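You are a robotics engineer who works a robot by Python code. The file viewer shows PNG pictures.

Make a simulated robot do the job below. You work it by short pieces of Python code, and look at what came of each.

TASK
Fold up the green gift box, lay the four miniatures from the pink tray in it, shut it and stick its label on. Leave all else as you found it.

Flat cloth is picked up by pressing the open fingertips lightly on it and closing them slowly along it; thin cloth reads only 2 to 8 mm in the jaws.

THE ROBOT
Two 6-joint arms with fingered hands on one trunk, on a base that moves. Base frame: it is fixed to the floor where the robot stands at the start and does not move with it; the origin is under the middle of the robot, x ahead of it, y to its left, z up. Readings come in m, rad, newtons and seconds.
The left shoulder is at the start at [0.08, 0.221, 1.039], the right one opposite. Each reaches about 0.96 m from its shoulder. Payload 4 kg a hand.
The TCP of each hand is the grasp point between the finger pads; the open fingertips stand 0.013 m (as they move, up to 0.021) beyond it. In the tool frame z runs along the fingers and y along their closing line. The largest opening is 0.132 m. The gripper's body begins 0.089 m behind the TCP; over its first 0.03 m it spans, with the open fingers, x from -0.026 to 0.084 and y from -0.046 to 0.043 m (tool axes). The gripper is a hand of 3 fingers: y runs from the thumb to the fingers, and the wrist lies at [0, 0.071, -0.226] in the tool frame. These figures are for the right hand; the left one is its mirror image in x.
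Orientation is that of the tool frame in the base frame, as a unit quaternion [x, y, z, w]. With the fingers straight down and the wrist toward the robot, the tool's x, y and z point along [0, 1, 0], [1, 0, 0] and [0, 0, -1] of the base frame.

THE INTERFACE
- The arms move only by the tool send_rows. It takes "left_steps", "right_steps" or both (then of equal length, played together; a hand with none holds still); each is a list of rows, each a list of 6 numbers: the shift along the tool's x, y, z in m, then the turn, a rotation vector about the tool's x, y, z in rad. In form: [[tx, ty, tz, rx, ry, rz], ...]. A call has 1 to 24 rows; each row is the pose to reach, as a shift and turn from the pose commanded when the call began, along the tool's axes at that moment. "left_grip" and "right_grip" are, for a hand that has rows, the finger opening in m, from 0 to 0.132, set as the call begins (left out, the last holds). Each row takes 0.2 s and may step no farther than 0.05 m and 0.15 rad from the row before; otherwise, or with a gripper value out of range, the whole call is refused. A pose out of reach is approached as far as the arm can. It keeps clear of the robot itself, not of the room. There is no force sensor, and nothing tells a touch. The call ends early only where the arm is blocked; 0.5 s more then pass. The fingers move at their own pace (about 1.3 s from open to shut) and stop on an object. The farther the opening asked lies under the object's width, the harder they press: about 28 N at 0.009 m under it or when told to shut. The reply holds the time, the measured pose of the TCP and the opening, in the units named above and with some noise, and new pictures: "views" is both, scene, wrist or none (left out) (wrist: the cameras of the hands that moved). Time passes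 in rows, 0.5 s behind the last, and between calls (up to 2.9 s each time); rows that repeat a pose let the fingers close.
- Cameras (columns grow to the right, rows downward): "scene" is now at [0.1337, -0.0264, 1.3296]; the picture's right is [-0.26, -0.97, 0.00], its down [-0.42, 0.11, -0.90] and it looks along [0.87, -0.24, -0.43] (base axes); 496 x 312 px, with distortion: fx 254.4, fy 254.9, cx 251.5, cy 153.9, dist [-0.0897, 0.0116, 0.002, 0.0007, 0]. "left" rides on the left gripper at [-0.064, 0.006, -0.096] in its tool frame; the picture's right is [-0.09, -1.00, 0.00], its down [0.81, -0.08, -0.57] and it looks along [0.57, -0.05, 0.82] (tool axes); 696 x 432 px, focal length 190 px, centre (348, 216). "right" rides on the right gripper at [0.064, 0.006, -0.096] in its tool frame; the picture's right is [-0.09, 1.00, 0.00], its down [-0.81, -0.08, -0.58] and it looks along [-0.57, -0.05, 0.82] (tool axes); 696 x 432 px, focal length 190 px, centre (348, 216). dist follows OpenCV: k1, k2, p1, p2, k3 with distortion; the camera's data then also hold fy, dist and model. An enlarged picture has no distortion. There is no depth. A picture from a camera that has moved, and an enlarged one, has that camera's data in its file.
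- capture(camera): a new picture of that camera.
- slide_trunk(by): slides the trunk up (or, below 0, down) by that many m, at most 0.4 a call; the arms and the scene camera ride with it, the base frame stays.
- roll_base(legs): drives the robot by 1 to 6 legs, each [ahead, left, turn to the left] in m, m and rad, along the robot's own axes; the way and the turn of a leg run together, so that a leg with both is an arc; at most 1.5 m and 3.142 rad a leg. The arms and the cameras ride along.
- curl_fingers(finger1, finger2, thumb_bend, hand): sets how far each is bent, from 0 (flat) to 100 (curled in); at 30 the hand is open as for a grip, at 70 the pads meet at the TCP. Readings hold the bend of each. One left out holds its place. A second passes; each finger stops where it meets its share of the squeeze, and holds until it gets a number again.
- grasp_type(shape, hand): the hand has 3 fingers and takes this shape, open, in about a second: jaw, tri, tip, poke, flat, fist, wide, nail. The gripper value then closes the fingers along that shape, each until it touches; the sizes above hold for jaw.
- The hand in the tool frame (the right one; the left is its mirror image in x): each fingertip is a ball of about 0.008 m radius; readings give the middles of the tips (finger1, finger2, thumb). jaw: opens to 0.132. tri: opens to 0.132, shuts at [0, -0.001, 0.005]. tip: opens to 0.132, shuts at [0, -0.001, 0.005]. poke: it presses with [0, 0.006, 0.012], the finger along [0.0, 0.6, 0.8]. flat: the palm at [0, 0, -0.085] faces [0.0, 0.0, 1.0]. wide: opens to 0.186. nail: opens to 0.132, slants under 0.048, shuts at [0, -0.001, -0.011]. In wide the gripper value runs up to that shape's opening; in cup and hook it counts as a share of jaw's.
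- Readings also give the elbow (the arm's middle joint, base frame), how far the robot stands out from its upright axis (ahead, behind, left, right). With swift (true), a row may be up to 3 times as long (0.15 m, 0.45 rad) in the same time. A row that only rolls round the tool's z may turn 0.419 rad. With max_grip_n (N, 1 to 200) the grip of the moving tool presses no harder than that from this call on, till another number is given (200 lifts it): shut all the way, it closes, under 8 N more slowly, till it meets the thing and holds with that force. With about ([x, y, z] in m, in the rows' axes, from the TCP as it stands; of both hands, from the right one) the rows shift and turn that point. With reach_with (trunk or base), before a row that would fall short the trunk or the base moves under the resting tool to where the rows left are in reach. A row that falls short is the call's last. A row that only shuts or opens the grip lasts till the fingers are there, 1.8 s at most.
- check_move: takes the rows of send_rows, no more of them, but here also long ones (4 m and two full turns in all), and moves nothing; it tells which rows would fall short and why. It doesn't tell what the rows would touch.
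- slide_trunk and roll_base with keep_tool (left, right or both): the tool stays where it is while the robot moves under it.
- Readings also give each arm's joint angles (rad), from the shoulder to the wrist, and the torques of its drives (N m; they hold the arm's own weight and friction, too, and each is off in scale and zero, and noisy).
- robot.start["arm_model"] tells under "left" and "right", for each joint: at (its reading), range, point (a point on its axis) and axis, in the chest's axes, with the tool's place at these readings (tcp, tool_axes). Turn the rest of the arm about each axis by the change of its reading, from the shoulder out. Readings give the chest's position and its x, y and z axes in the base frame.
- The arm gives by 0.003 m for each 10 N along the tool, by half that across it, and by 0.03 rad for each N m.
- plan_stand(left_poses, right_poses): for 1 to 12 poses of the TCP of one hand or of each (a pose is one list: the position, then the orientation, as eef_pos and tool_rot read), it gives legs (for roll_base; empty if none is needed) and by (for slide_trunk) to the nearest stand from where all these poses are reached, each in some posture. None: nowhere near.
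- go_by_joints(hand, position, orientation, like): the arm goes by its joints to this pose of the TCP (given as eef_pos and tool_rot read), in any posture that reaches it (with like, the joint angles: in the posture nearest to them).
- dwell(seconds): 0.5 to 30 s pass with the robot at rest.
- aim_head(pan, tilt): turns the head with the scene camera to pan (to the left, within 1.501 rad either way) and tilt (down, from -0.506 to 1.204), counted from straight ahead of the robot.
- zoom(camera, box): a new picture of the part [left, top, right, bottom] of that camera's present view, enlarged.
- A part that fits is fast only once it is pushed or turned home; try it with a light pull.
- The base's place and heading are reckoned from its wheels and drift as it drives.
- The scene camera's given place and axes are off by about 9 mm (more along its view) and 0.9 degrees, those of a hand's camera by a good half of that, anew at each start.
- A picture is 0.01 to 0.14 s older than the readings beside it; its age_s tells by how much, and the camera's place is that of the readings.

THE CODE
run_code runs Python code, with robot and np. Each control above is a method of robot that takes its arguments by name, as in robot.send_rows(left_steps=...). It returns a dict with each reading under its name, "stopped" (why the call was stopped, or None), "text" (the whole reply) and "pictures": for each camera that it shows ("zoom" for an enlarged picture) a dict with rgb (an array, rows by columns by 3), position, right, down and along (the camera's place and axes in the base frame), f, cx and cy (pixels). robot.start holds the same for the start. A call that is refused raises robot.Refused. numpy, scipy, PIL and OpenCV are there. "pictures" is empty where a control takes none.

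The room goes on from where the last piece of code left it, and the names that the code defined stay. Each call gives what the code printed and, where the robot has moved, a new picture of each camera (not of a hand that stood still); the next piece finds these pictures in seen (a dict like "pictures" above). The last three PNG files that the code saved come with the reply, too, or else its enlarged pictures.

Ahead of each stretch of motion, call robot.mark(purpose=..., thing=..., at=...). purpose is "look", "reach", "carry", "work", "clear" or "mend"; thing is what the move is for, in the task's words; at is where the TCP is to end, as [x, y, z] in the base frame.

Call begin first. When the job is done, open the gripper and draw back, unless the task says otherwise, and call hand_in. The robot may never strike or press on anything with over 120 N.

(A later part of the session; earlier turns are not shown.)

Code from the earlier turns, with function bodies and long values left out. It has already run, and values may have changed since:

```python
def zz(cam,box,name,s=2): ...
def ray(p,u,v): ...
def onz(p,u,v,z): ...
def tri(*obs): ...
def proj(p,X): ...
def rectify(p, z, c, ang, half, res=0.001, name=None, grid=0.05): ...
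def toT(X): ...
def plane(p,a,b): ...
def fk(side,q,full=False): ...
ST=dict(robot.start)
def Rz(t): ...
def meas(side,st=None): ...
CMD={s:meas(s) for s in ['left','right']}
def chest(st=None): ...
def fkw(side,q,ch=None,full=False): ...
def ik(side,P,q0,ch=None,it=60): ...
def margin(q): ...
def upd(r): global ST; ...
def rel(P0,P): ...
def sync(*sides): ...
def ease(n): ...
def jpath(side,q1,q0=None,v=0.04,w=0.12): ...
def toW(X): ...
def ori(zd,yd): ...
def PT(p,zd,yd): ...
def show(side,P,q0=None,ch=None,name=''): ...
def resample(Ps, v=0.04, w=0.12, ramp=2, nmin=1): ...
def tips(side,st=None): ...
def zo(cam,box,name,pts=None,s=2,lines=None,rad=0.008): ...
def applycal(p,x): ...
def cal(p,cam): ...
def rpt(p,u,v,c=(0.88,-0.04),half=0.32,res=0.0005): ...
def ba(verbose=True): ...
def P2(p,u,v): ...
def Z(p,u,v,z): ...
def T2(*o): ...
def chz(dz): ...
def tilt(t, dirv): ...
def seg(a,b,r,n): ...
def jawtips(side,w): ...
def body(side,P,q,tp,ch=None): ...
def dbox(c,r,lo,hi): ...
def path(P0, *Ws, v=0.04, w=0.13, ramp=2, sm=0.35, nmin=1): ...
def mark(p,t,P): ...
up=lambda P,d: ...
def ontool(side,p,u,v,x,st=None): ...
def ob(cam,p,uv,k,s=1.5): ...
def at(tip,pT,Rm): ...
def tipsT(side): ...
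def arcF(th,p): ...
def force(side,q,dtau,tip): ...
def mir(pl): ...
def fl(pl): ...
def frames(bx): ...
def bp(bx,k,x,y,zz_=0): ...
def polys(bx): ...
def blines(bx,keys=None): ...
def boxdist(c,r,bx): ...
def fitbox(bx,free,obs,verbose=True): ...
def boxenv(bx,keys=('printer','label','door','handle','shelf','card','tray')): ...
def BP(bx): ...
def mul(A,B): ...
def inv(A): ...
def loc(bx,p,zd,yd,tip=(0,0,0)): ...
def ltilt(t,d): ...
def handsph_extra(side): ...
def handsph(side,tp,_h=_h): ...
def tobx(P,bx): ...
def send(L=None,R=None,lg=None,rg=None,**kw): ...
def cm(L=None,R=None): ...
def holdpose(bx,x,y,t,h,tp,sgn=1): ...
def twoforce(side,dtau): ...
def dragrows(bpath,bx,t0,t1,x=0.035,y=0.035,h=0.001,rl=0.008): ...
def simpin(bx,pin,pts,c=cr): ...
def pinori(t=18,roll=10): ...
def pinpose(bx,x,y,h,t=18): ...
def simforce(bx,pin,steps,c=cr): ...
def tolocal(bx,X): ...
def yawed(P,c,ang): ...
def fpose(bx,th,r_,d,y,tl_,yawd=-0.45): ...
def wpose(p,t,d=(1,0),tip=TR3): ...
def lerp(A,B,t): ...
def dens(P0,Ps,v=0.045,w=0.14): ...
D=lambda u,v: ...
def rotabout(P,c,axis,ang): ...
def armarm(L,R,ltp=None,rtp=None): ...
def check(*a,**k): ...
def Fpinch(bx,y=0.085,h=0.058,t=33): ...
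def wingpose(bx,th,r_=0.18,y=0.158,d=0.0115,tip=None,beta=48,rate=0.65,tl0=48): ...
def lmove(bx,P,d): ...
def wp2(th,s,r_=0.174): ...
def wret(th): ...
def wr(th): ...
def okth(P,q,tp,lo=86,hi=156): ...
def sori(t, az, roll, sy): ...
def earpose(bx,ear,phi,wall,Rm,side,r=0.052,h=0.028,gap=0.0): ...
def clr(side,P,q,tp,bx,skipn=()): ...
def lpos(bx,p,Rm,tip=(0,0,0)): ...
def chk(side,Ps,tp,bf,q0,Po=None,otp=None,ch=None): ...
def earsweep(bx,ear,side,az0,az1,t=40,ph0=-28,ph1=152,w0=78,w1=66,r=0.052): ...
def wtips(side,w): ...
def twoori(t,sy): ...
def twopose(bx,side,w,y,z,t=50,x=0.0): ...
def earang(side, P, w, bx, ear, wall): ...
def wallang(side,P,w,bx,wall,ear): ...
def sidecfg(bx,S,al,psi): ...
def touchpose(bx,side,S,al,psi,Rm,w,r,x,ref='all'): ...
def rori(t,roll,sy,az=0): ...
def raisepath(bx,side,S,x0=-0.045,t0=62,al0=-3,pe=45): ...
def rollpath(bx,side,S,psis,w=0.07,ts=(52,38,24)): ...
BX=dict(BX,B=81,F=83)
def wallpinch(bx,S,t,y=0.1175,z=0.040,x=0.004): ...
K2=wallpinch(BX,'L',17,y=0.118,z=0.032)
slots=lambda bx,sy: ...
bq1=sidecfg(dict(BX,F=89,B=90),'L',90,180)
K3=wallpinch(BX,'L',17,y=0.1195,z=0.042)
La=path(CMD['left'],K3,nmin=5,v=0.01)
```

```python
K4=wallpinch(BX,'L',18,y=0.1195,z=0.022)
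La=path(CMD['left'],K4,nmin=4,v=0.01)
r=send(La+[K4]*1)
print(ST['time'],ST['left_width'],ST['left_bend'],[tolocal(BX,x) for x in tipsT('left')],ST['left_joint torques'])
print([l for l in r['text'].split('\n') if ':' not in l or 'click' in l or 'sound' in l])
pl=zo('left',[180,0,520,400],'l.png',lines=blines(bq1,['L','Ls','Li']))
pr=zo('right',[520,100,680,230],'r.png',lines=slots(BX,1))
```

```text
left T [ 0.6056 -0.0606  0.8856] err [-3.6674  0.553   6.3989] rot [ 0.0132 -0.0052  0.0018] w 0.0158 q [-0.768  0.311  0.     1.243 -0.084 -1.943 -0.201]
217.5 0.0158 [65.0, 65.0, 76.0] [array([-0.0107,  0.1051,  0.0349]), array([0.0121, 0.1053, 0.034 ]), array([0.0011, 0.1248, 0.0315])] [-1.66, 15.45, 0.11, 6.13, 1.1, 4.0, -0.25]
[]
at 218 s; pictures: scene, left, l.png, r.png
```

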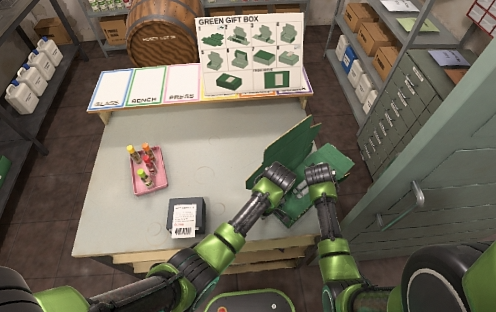

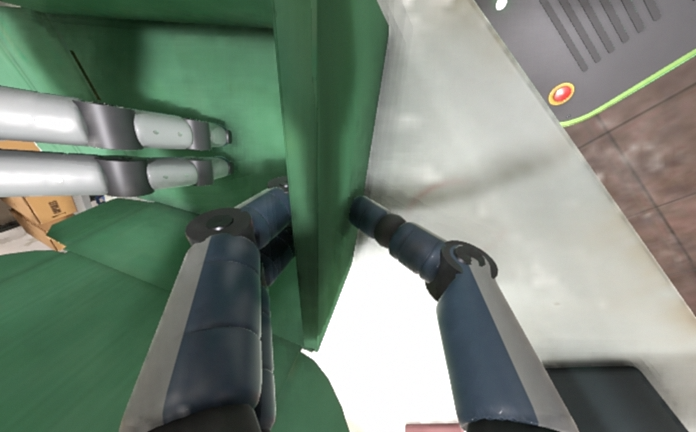

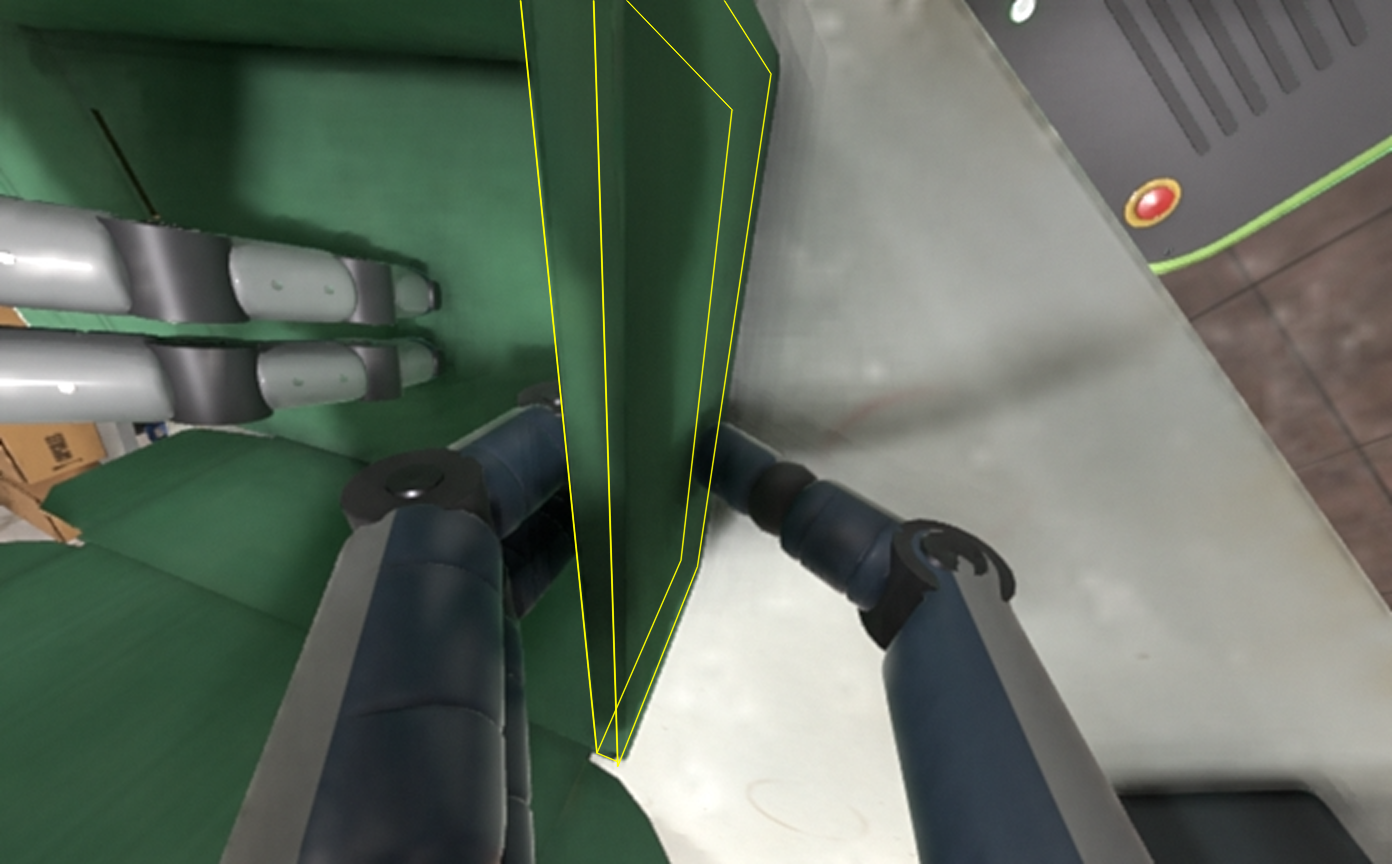

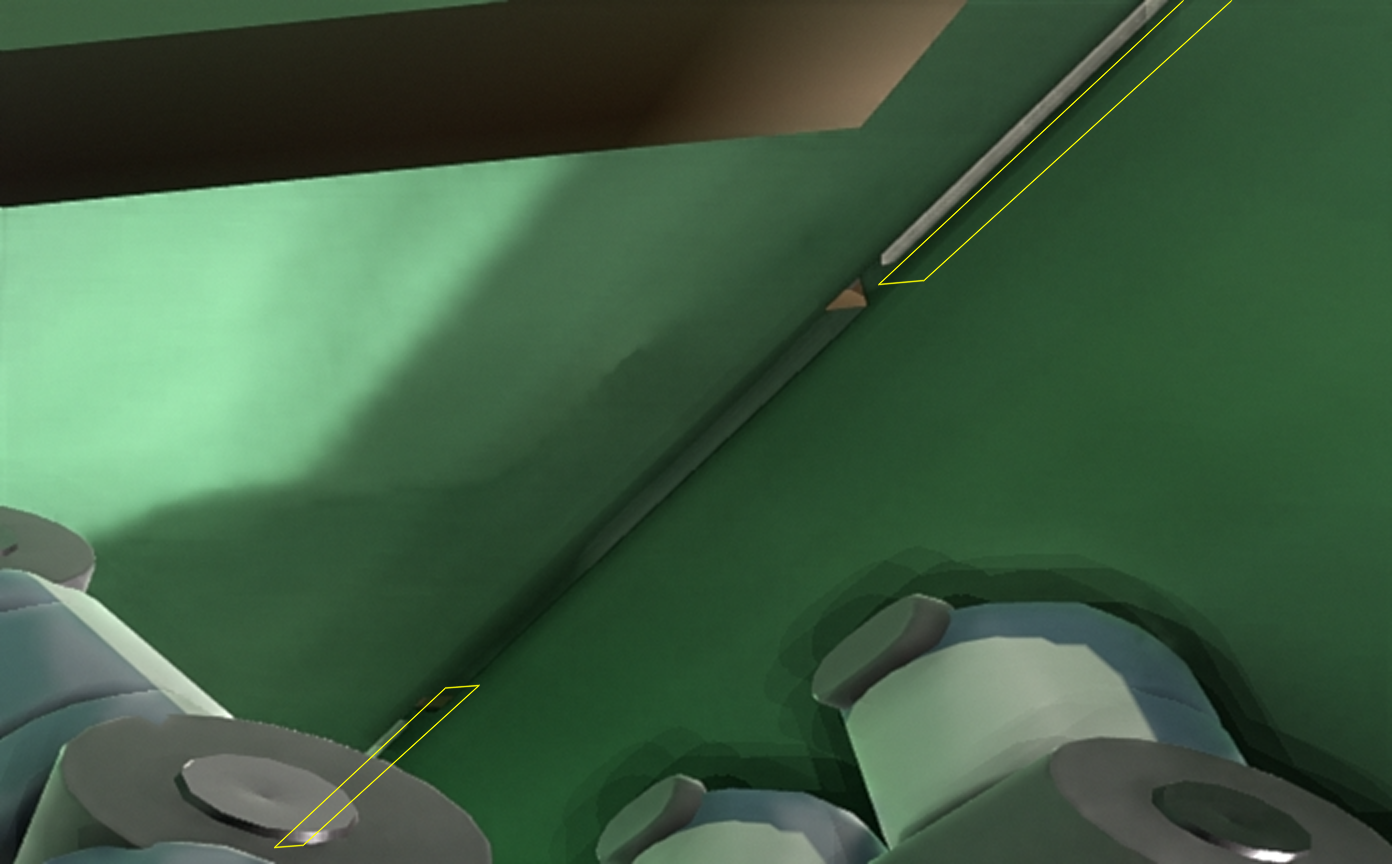

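```python
print(r['text']);print([k for k in ST if k not in r])
pr=zo('right',[590,110,660,160],'r.png')
pr2=zo('right',[540,160,610,215],'r2.png')
```

```text
time: 217.5
left_eef_pos: [0.5697, -0.2143, 0.8856]
left_tool_rot: [0.973, 0.172, 0.031, 0.148]
left_width: 0.0158
left_shape: wide
left_bend: [65.0, 65.0, 76.0]
left_fingertips: [[-0.012, 0.0182, 0.0028], [0.0108, 0.0177, 0.0038], [-0.0002, -0.0016, 0.0002]]
left_joint angles: [-0.768, 0.311, 0.0, 1.243, -0.084, -1.943, -0.201]
left_joint torques: [-1.66, 15.45, 0.11, 6.13, 1.1, 4.0, -0.25]
left_elbow: [0.3949, 0.0778, 1.165]
right_eef_pos: [0.6221, -0.3794, 0.8666]
right_tool_rot: [-0.182, 0.975, 0.037, 0.121]
right_width: 0.1001
right_shape: jaw
right_bend: [39.0, 40.0, 39.0]
right_fingertips: [[0.0117, 0.0588, 0.0041], [-0.0117, 0.0575, 0.0055], [0.0005, -0.0638, 0.003]]
right_joint angles: [0.072, -0.031, 0.0, 1.574, -0.438, -0.967, -2.039]
right_joint torques: [-1.25, -2.57, -0.6, -2.22, 0.63, -2.3, -0.6]
right_elbow: [0.2282, -0.2299, 1.1355]
left joints allow a turn about the tool's z of: [2.793, -3.316]
trunk travel left (down, up): [-0.762, 0.078]
robot x, y, heading: [0.1814, 0.0113, -0.262]
stands out: [0.58, 0.29, 0.325, 0.343]
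chest position: [0.1791, 0.0186, 1.5086]
chest axes: [[0.9657, -0.2596, 0.002], [0.2596, 0.9657, -0.0019], [-0.0015, 0.0024, 1.0]]
head pan, tilt: [-0.101, 0.977]
['arm_model', "right joints allow a turn about the tool's z of", 'right hand out of reach, approached as far as the arm can']
at 218 s; pictures: r.png, r2.png
```

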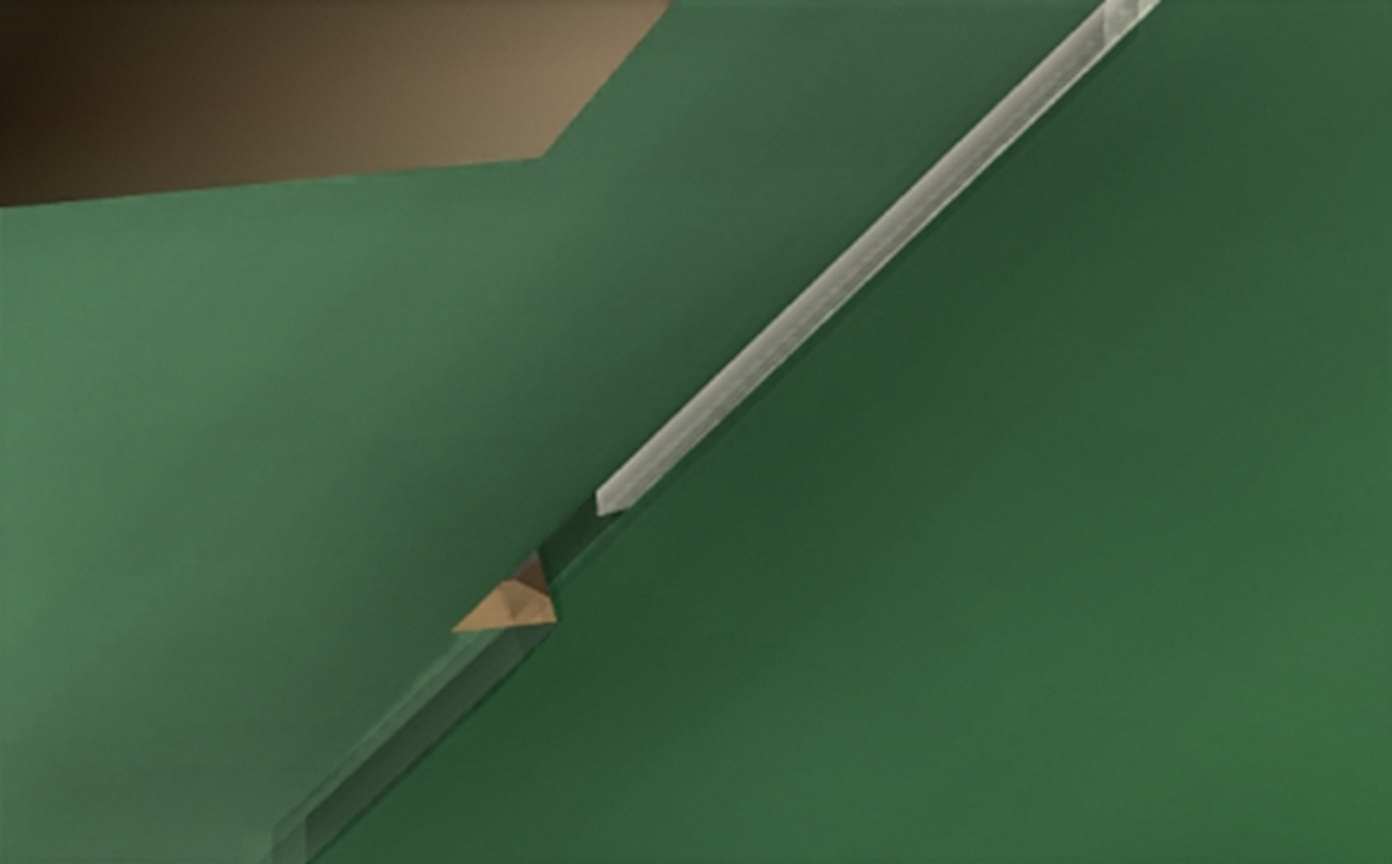

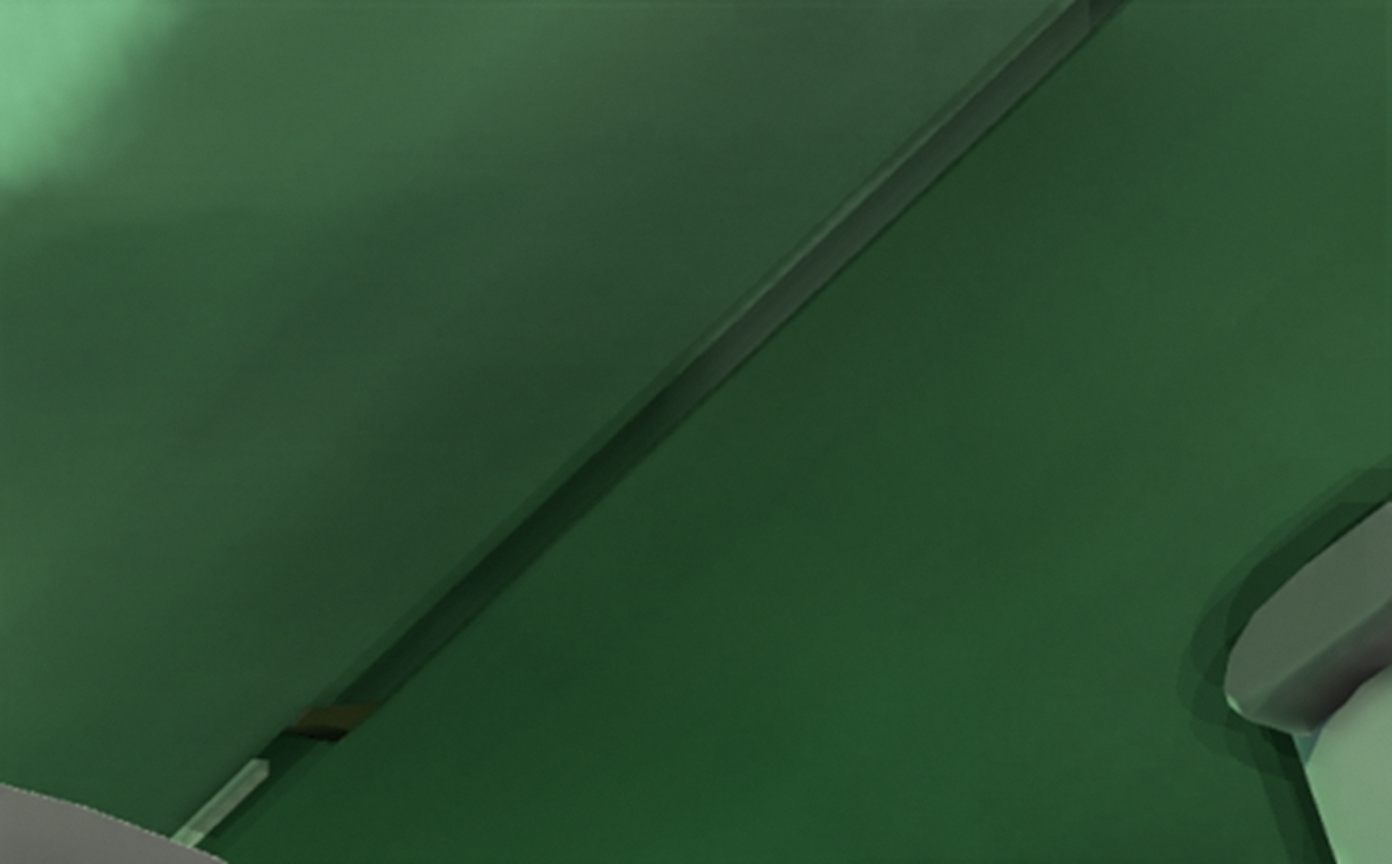

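```python
BX=dict(BX,F=89,B=90,L=90,Ls=90,Li=90,eFL=90,eBL=90,a=BX['a']+0.002*np.sin(BX['yaw']),b=BX['b']-0.002*np.cos(BX['yaw']))
def toppress(bx,S,z,x=0.0,y=0.1145,t=30,w=0.03):
    sy=1 if S=='L' else -1;return lpos(bx,(x,sy*y,z),sori(t,0,0,sy),tip=(0,w/2+0.008,0.005))
K5=wallpinch(BX,'L',19,y=0.1195,z=0.032)
K6=wallpinch(BX,'L',26,y=0.121,z=0.085)
TP=toppress(BX,'L',0.102)
La=[K5,K5]+path(K5,K6,TP,v=0.025,sm=0.3)
q=chk('left',La[1:],wtips('left',0.03),BX,ST['left_joint angles'])
if cm(La):
    mark('reach','green gift box (top of left wall)',TP)
    r=send(La,lg=0.03)
    print(ST['time'],ST['left_width'],ST['left_bend'],[tolocal(BX,x) for x in tipsT('left')],ST['left_joint torques'])
    pl=zo('left',[180,0,520,400],'l.png',lines=blines(BX,['L','Ls','Li']))
    pr=zo('right',[520,100,680,230],'r.png',lines=slots(BX,1))
    ps=zo('scene',[235,160,315,245],'s.png',lines=blines(BX))
```

```text
n 6 err 0.0000 marg 0.03 q [-0.74  0.15  0.    1.63 -0.04 -1.95 -0.23] {'base': (0.017, 0, 23), 'eFL': (0.013, 0, 23), 'eBL': (0.011, 0, 23), 'wL': (0.006, 3, 31), 'tuck': (0.003, 0, 32), 'L': (0.009, 0, 23), 'Ls': (0.006, 4, 7), 'Li': (0.006, 4, 7), 'table': (0.014, 0, 23), 'ARM': (0.019, 0, 34)}
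CM: every row is in reach
left T [ 0.5979 -0.057   0.9488] err [-0.0601 -5.1664  0.573 ] rot [ 0.007  -0.0052 -0.0004] w 0.0298 q [-0.754  0.141  0.     1.646 -0.047 -1.962 -0.22 ]
219.4 0.0298 [61.0, 61.0, 61.0] [array([-0.0151,  0.1104,  0.1026]), array([0.01  , 0.1103, 0.1026]), array([-0.0019,  0.1522,  0.0799])] [-0.45, 10.79, 0.12, 7.62, 0.03, 0.12, -0.05]
at 219 s; pictures: scene, left, l.png, r.png, s.png
```

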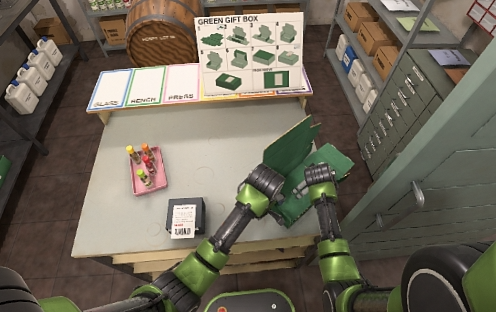

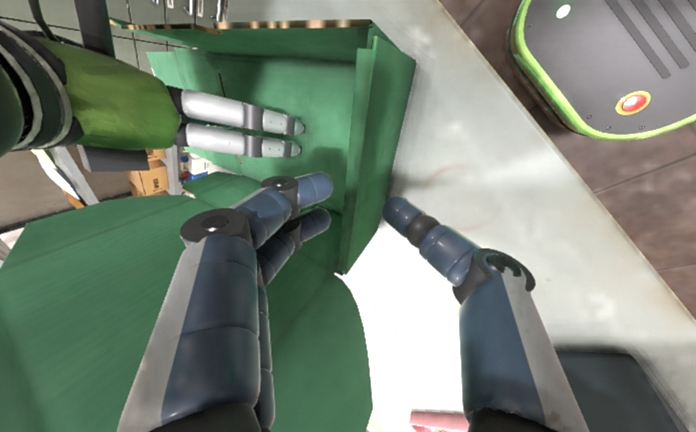

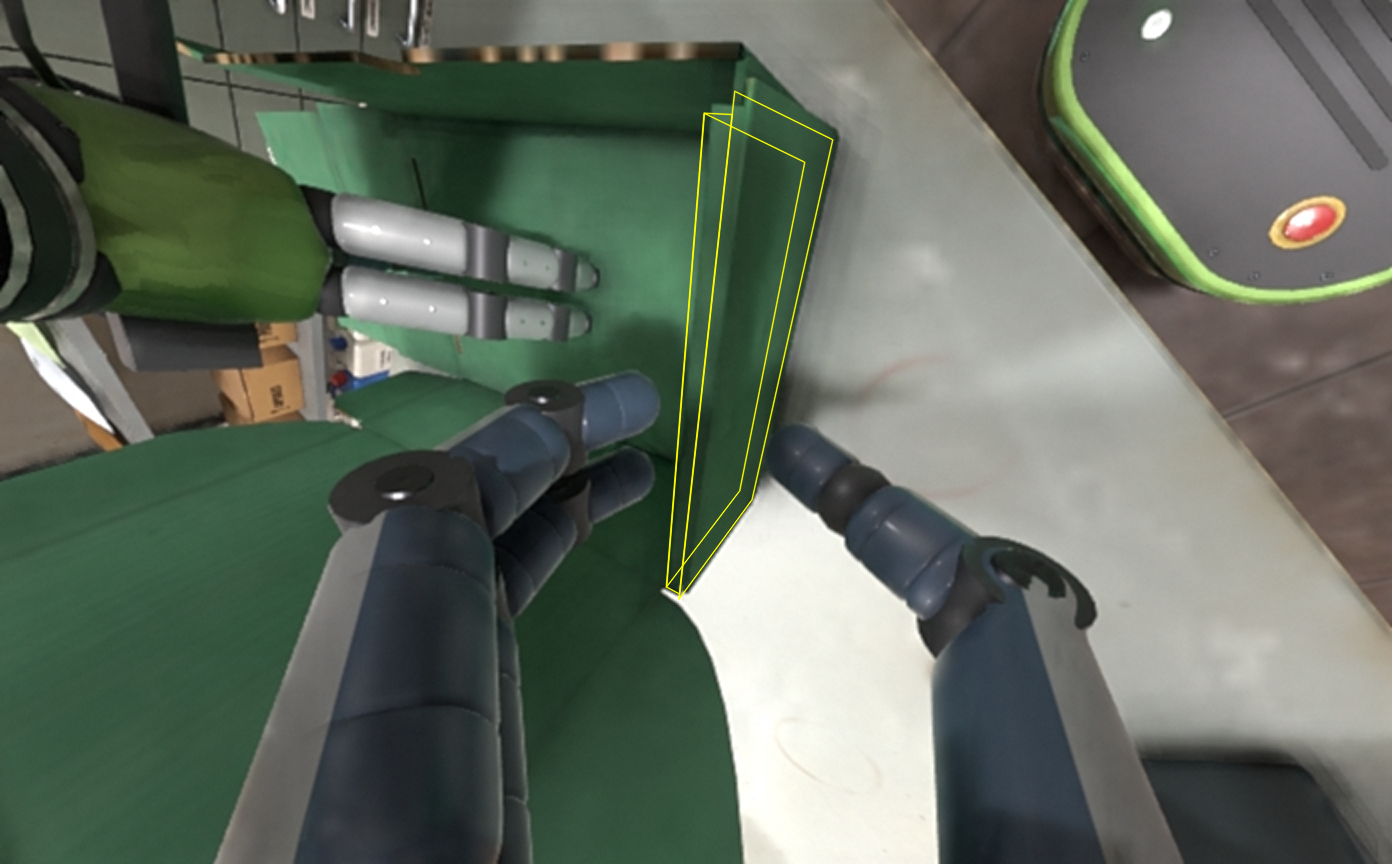

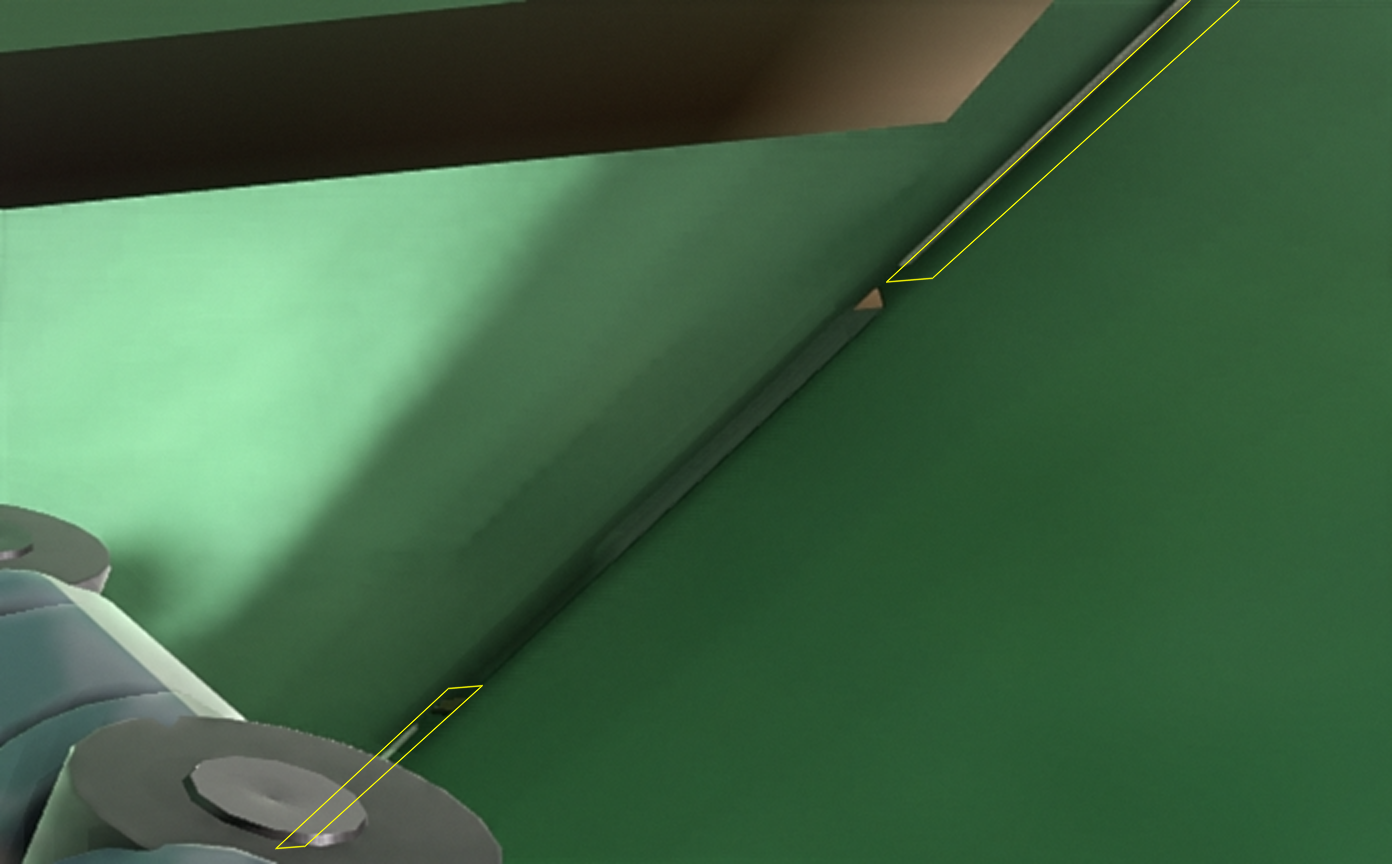

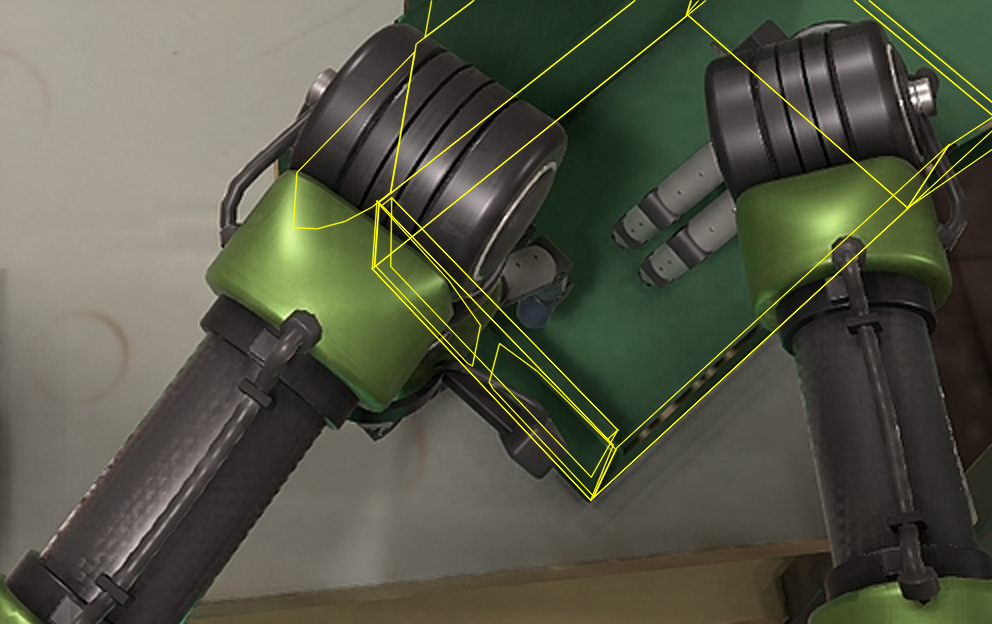

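```python
TP1=toppress(BX,'L',0.094,y=0.121,x=0.002);TP2=toppress(BX,'L',0.079,y=0.121,x=0.002)
mark('work','green gift box (press left wall down)',TP2)
r=send([TP1,lerp(TP1,TP2,0.5),TP2])
print(ST['time'],ST['left_width'],ST['left_bend'],[tolocal(BX,x) for x in tipsT('left')],ST['left_joint torques'])
pl=zo('left',[280,0,480,300],'l.png',lines=blines(BX,['L','Ls','Li']))
pr=zo('right',[520,100,680,230],'r.png')
```

```text
left T [ 0.5953 -0.0506  0.9301] err [-0.5253 -5.1783  4.873 ] rot [-0.0071 -0.0091  0.0021] w 0.0311 q [-0.742  0.115  0.     1.621 -0.042 -1.897 -0.227]
220.5 0.0311 [61.0, 60.0, 61.0] [array([-0.0133,  0.116 ,  0.084 ]), array([0.0112, 0.1164, 0.084 ]), array([-0.0003,  0.1587,  0.0609])] [-0.04, 5.91, 0.1, 2.83, 0.15, -0.31, -0.16]
at 221 s; pictures: scene, left, l.png, r.png
```

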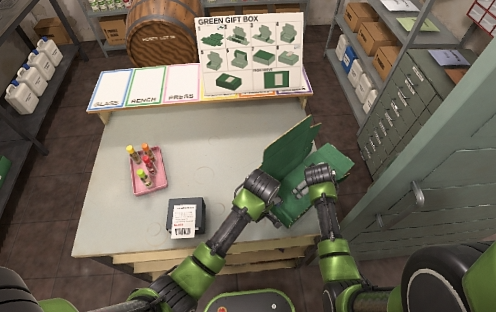

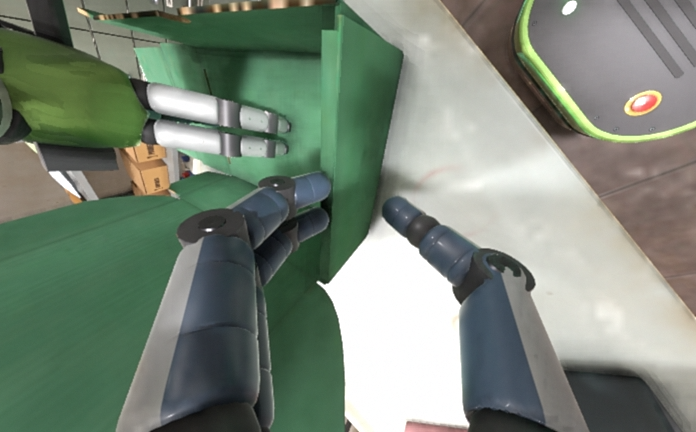

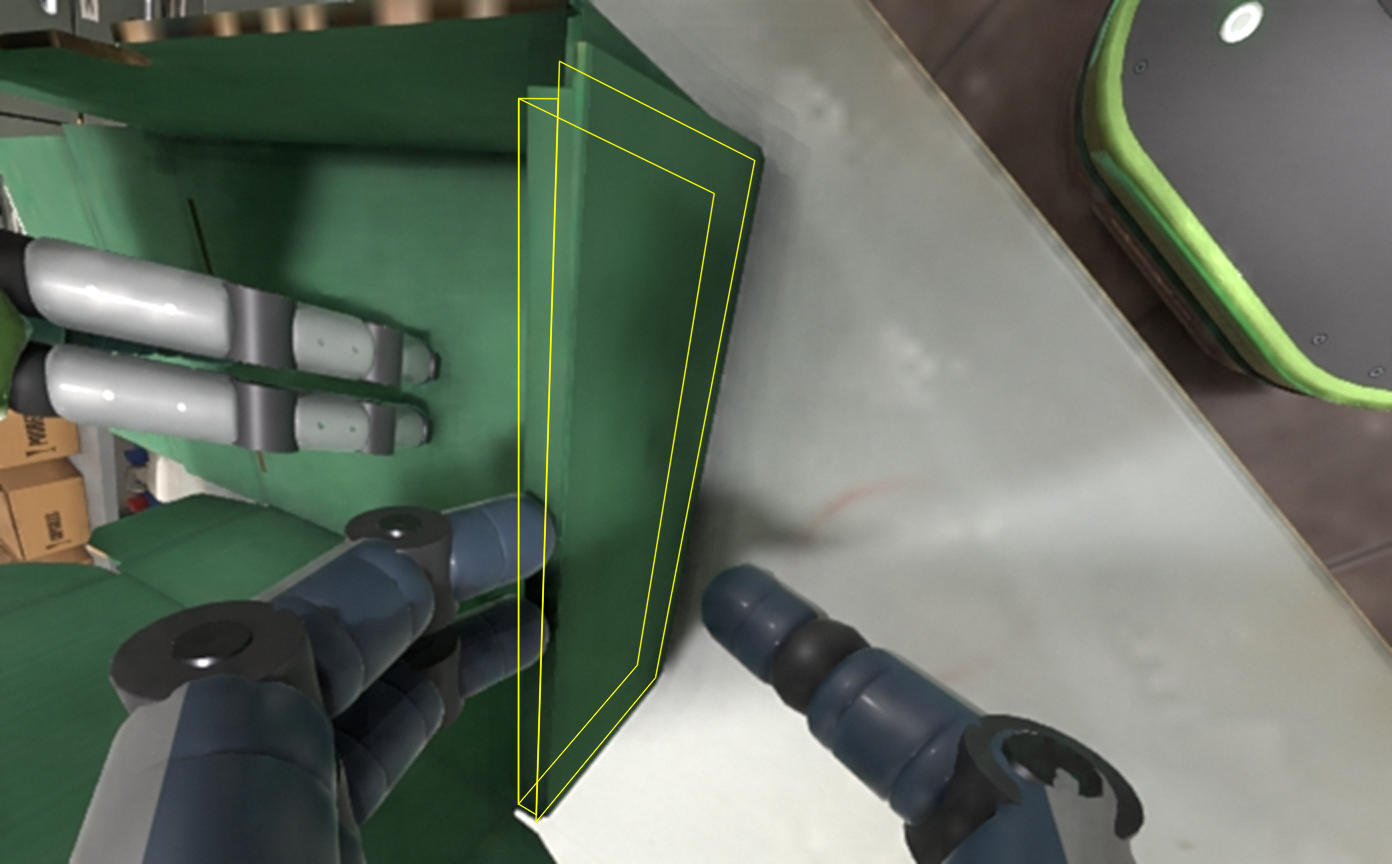

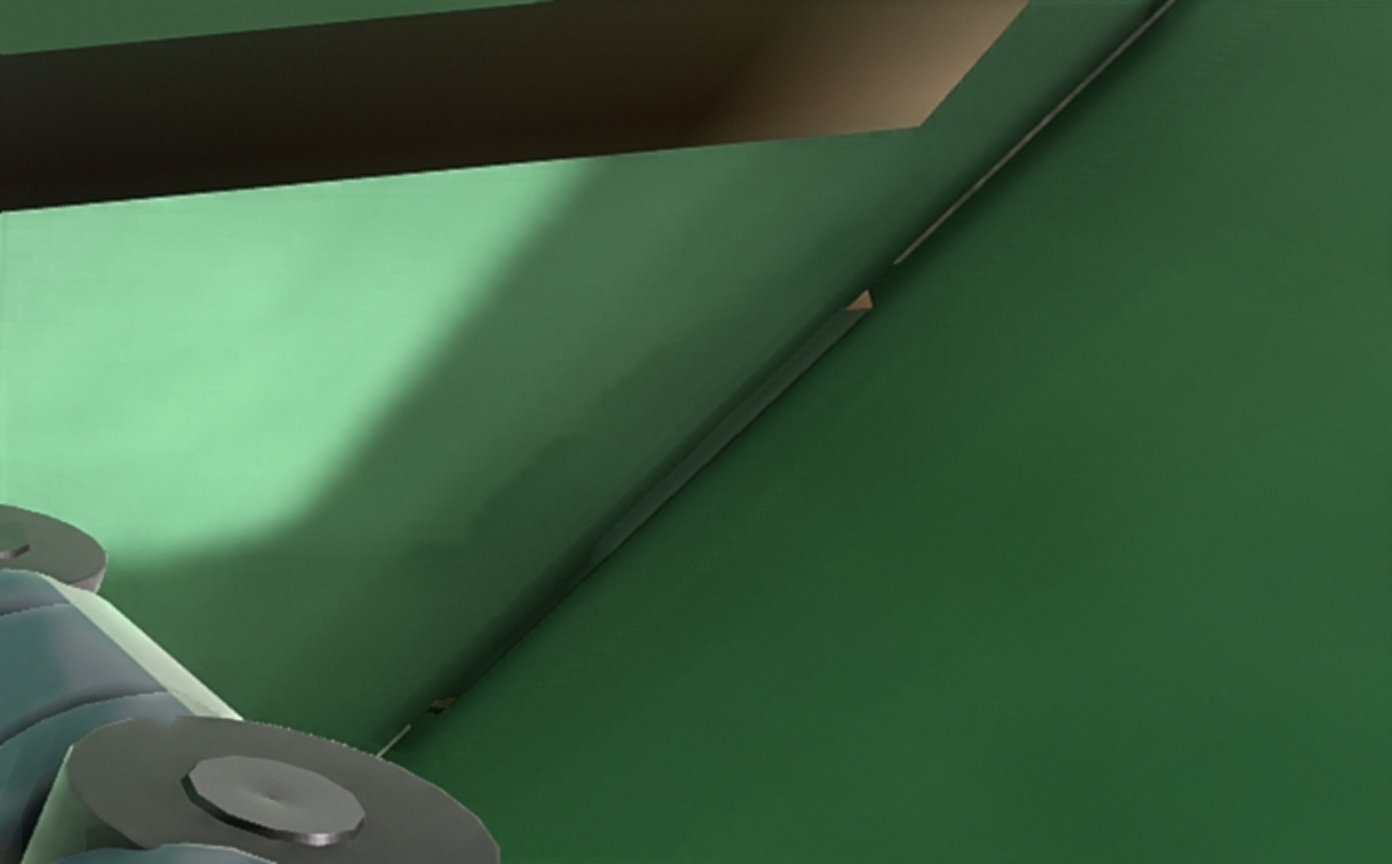

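```python
TP3=toppress(BX,'L',0.070,y=0.121,x=0.002)
r=send([lerp(TP2,TP3,0.5),TP3])
print(ST['time'],ST['left_width'],ST['left_bend'],[tolocal(BX,x) for x in tipsT('left')],ST['left_joint torques'])
pr=zo('right',[520,100,680,230],'r.png')
pr2=zo('right',[590,110,660,160],'r2.png')
```

```text
left T [ 0.5958 -0.0513  0.9265] err [-0.0297 -5.8743 10.273 ] rot [-0.0252 -0.0124 -0.0062] w 0.0305 q [-0.737  0.108  0.     1.616 -0.038 -1.871 -0.232]
221.6 0.0305 [60.0, 60.0, 61.0] [array([-0.0139,  0.1145,  0.0817]), array([0.0099, 0.1154, 0.0815]), array([-0.0002,  0.1576,  0.057 ])] [-0.41, 0.83, 0.23, -2.33, -0.24, -1.01, 0.04]
at 222 s; pictures: scene, left, r.png, r2.png
```

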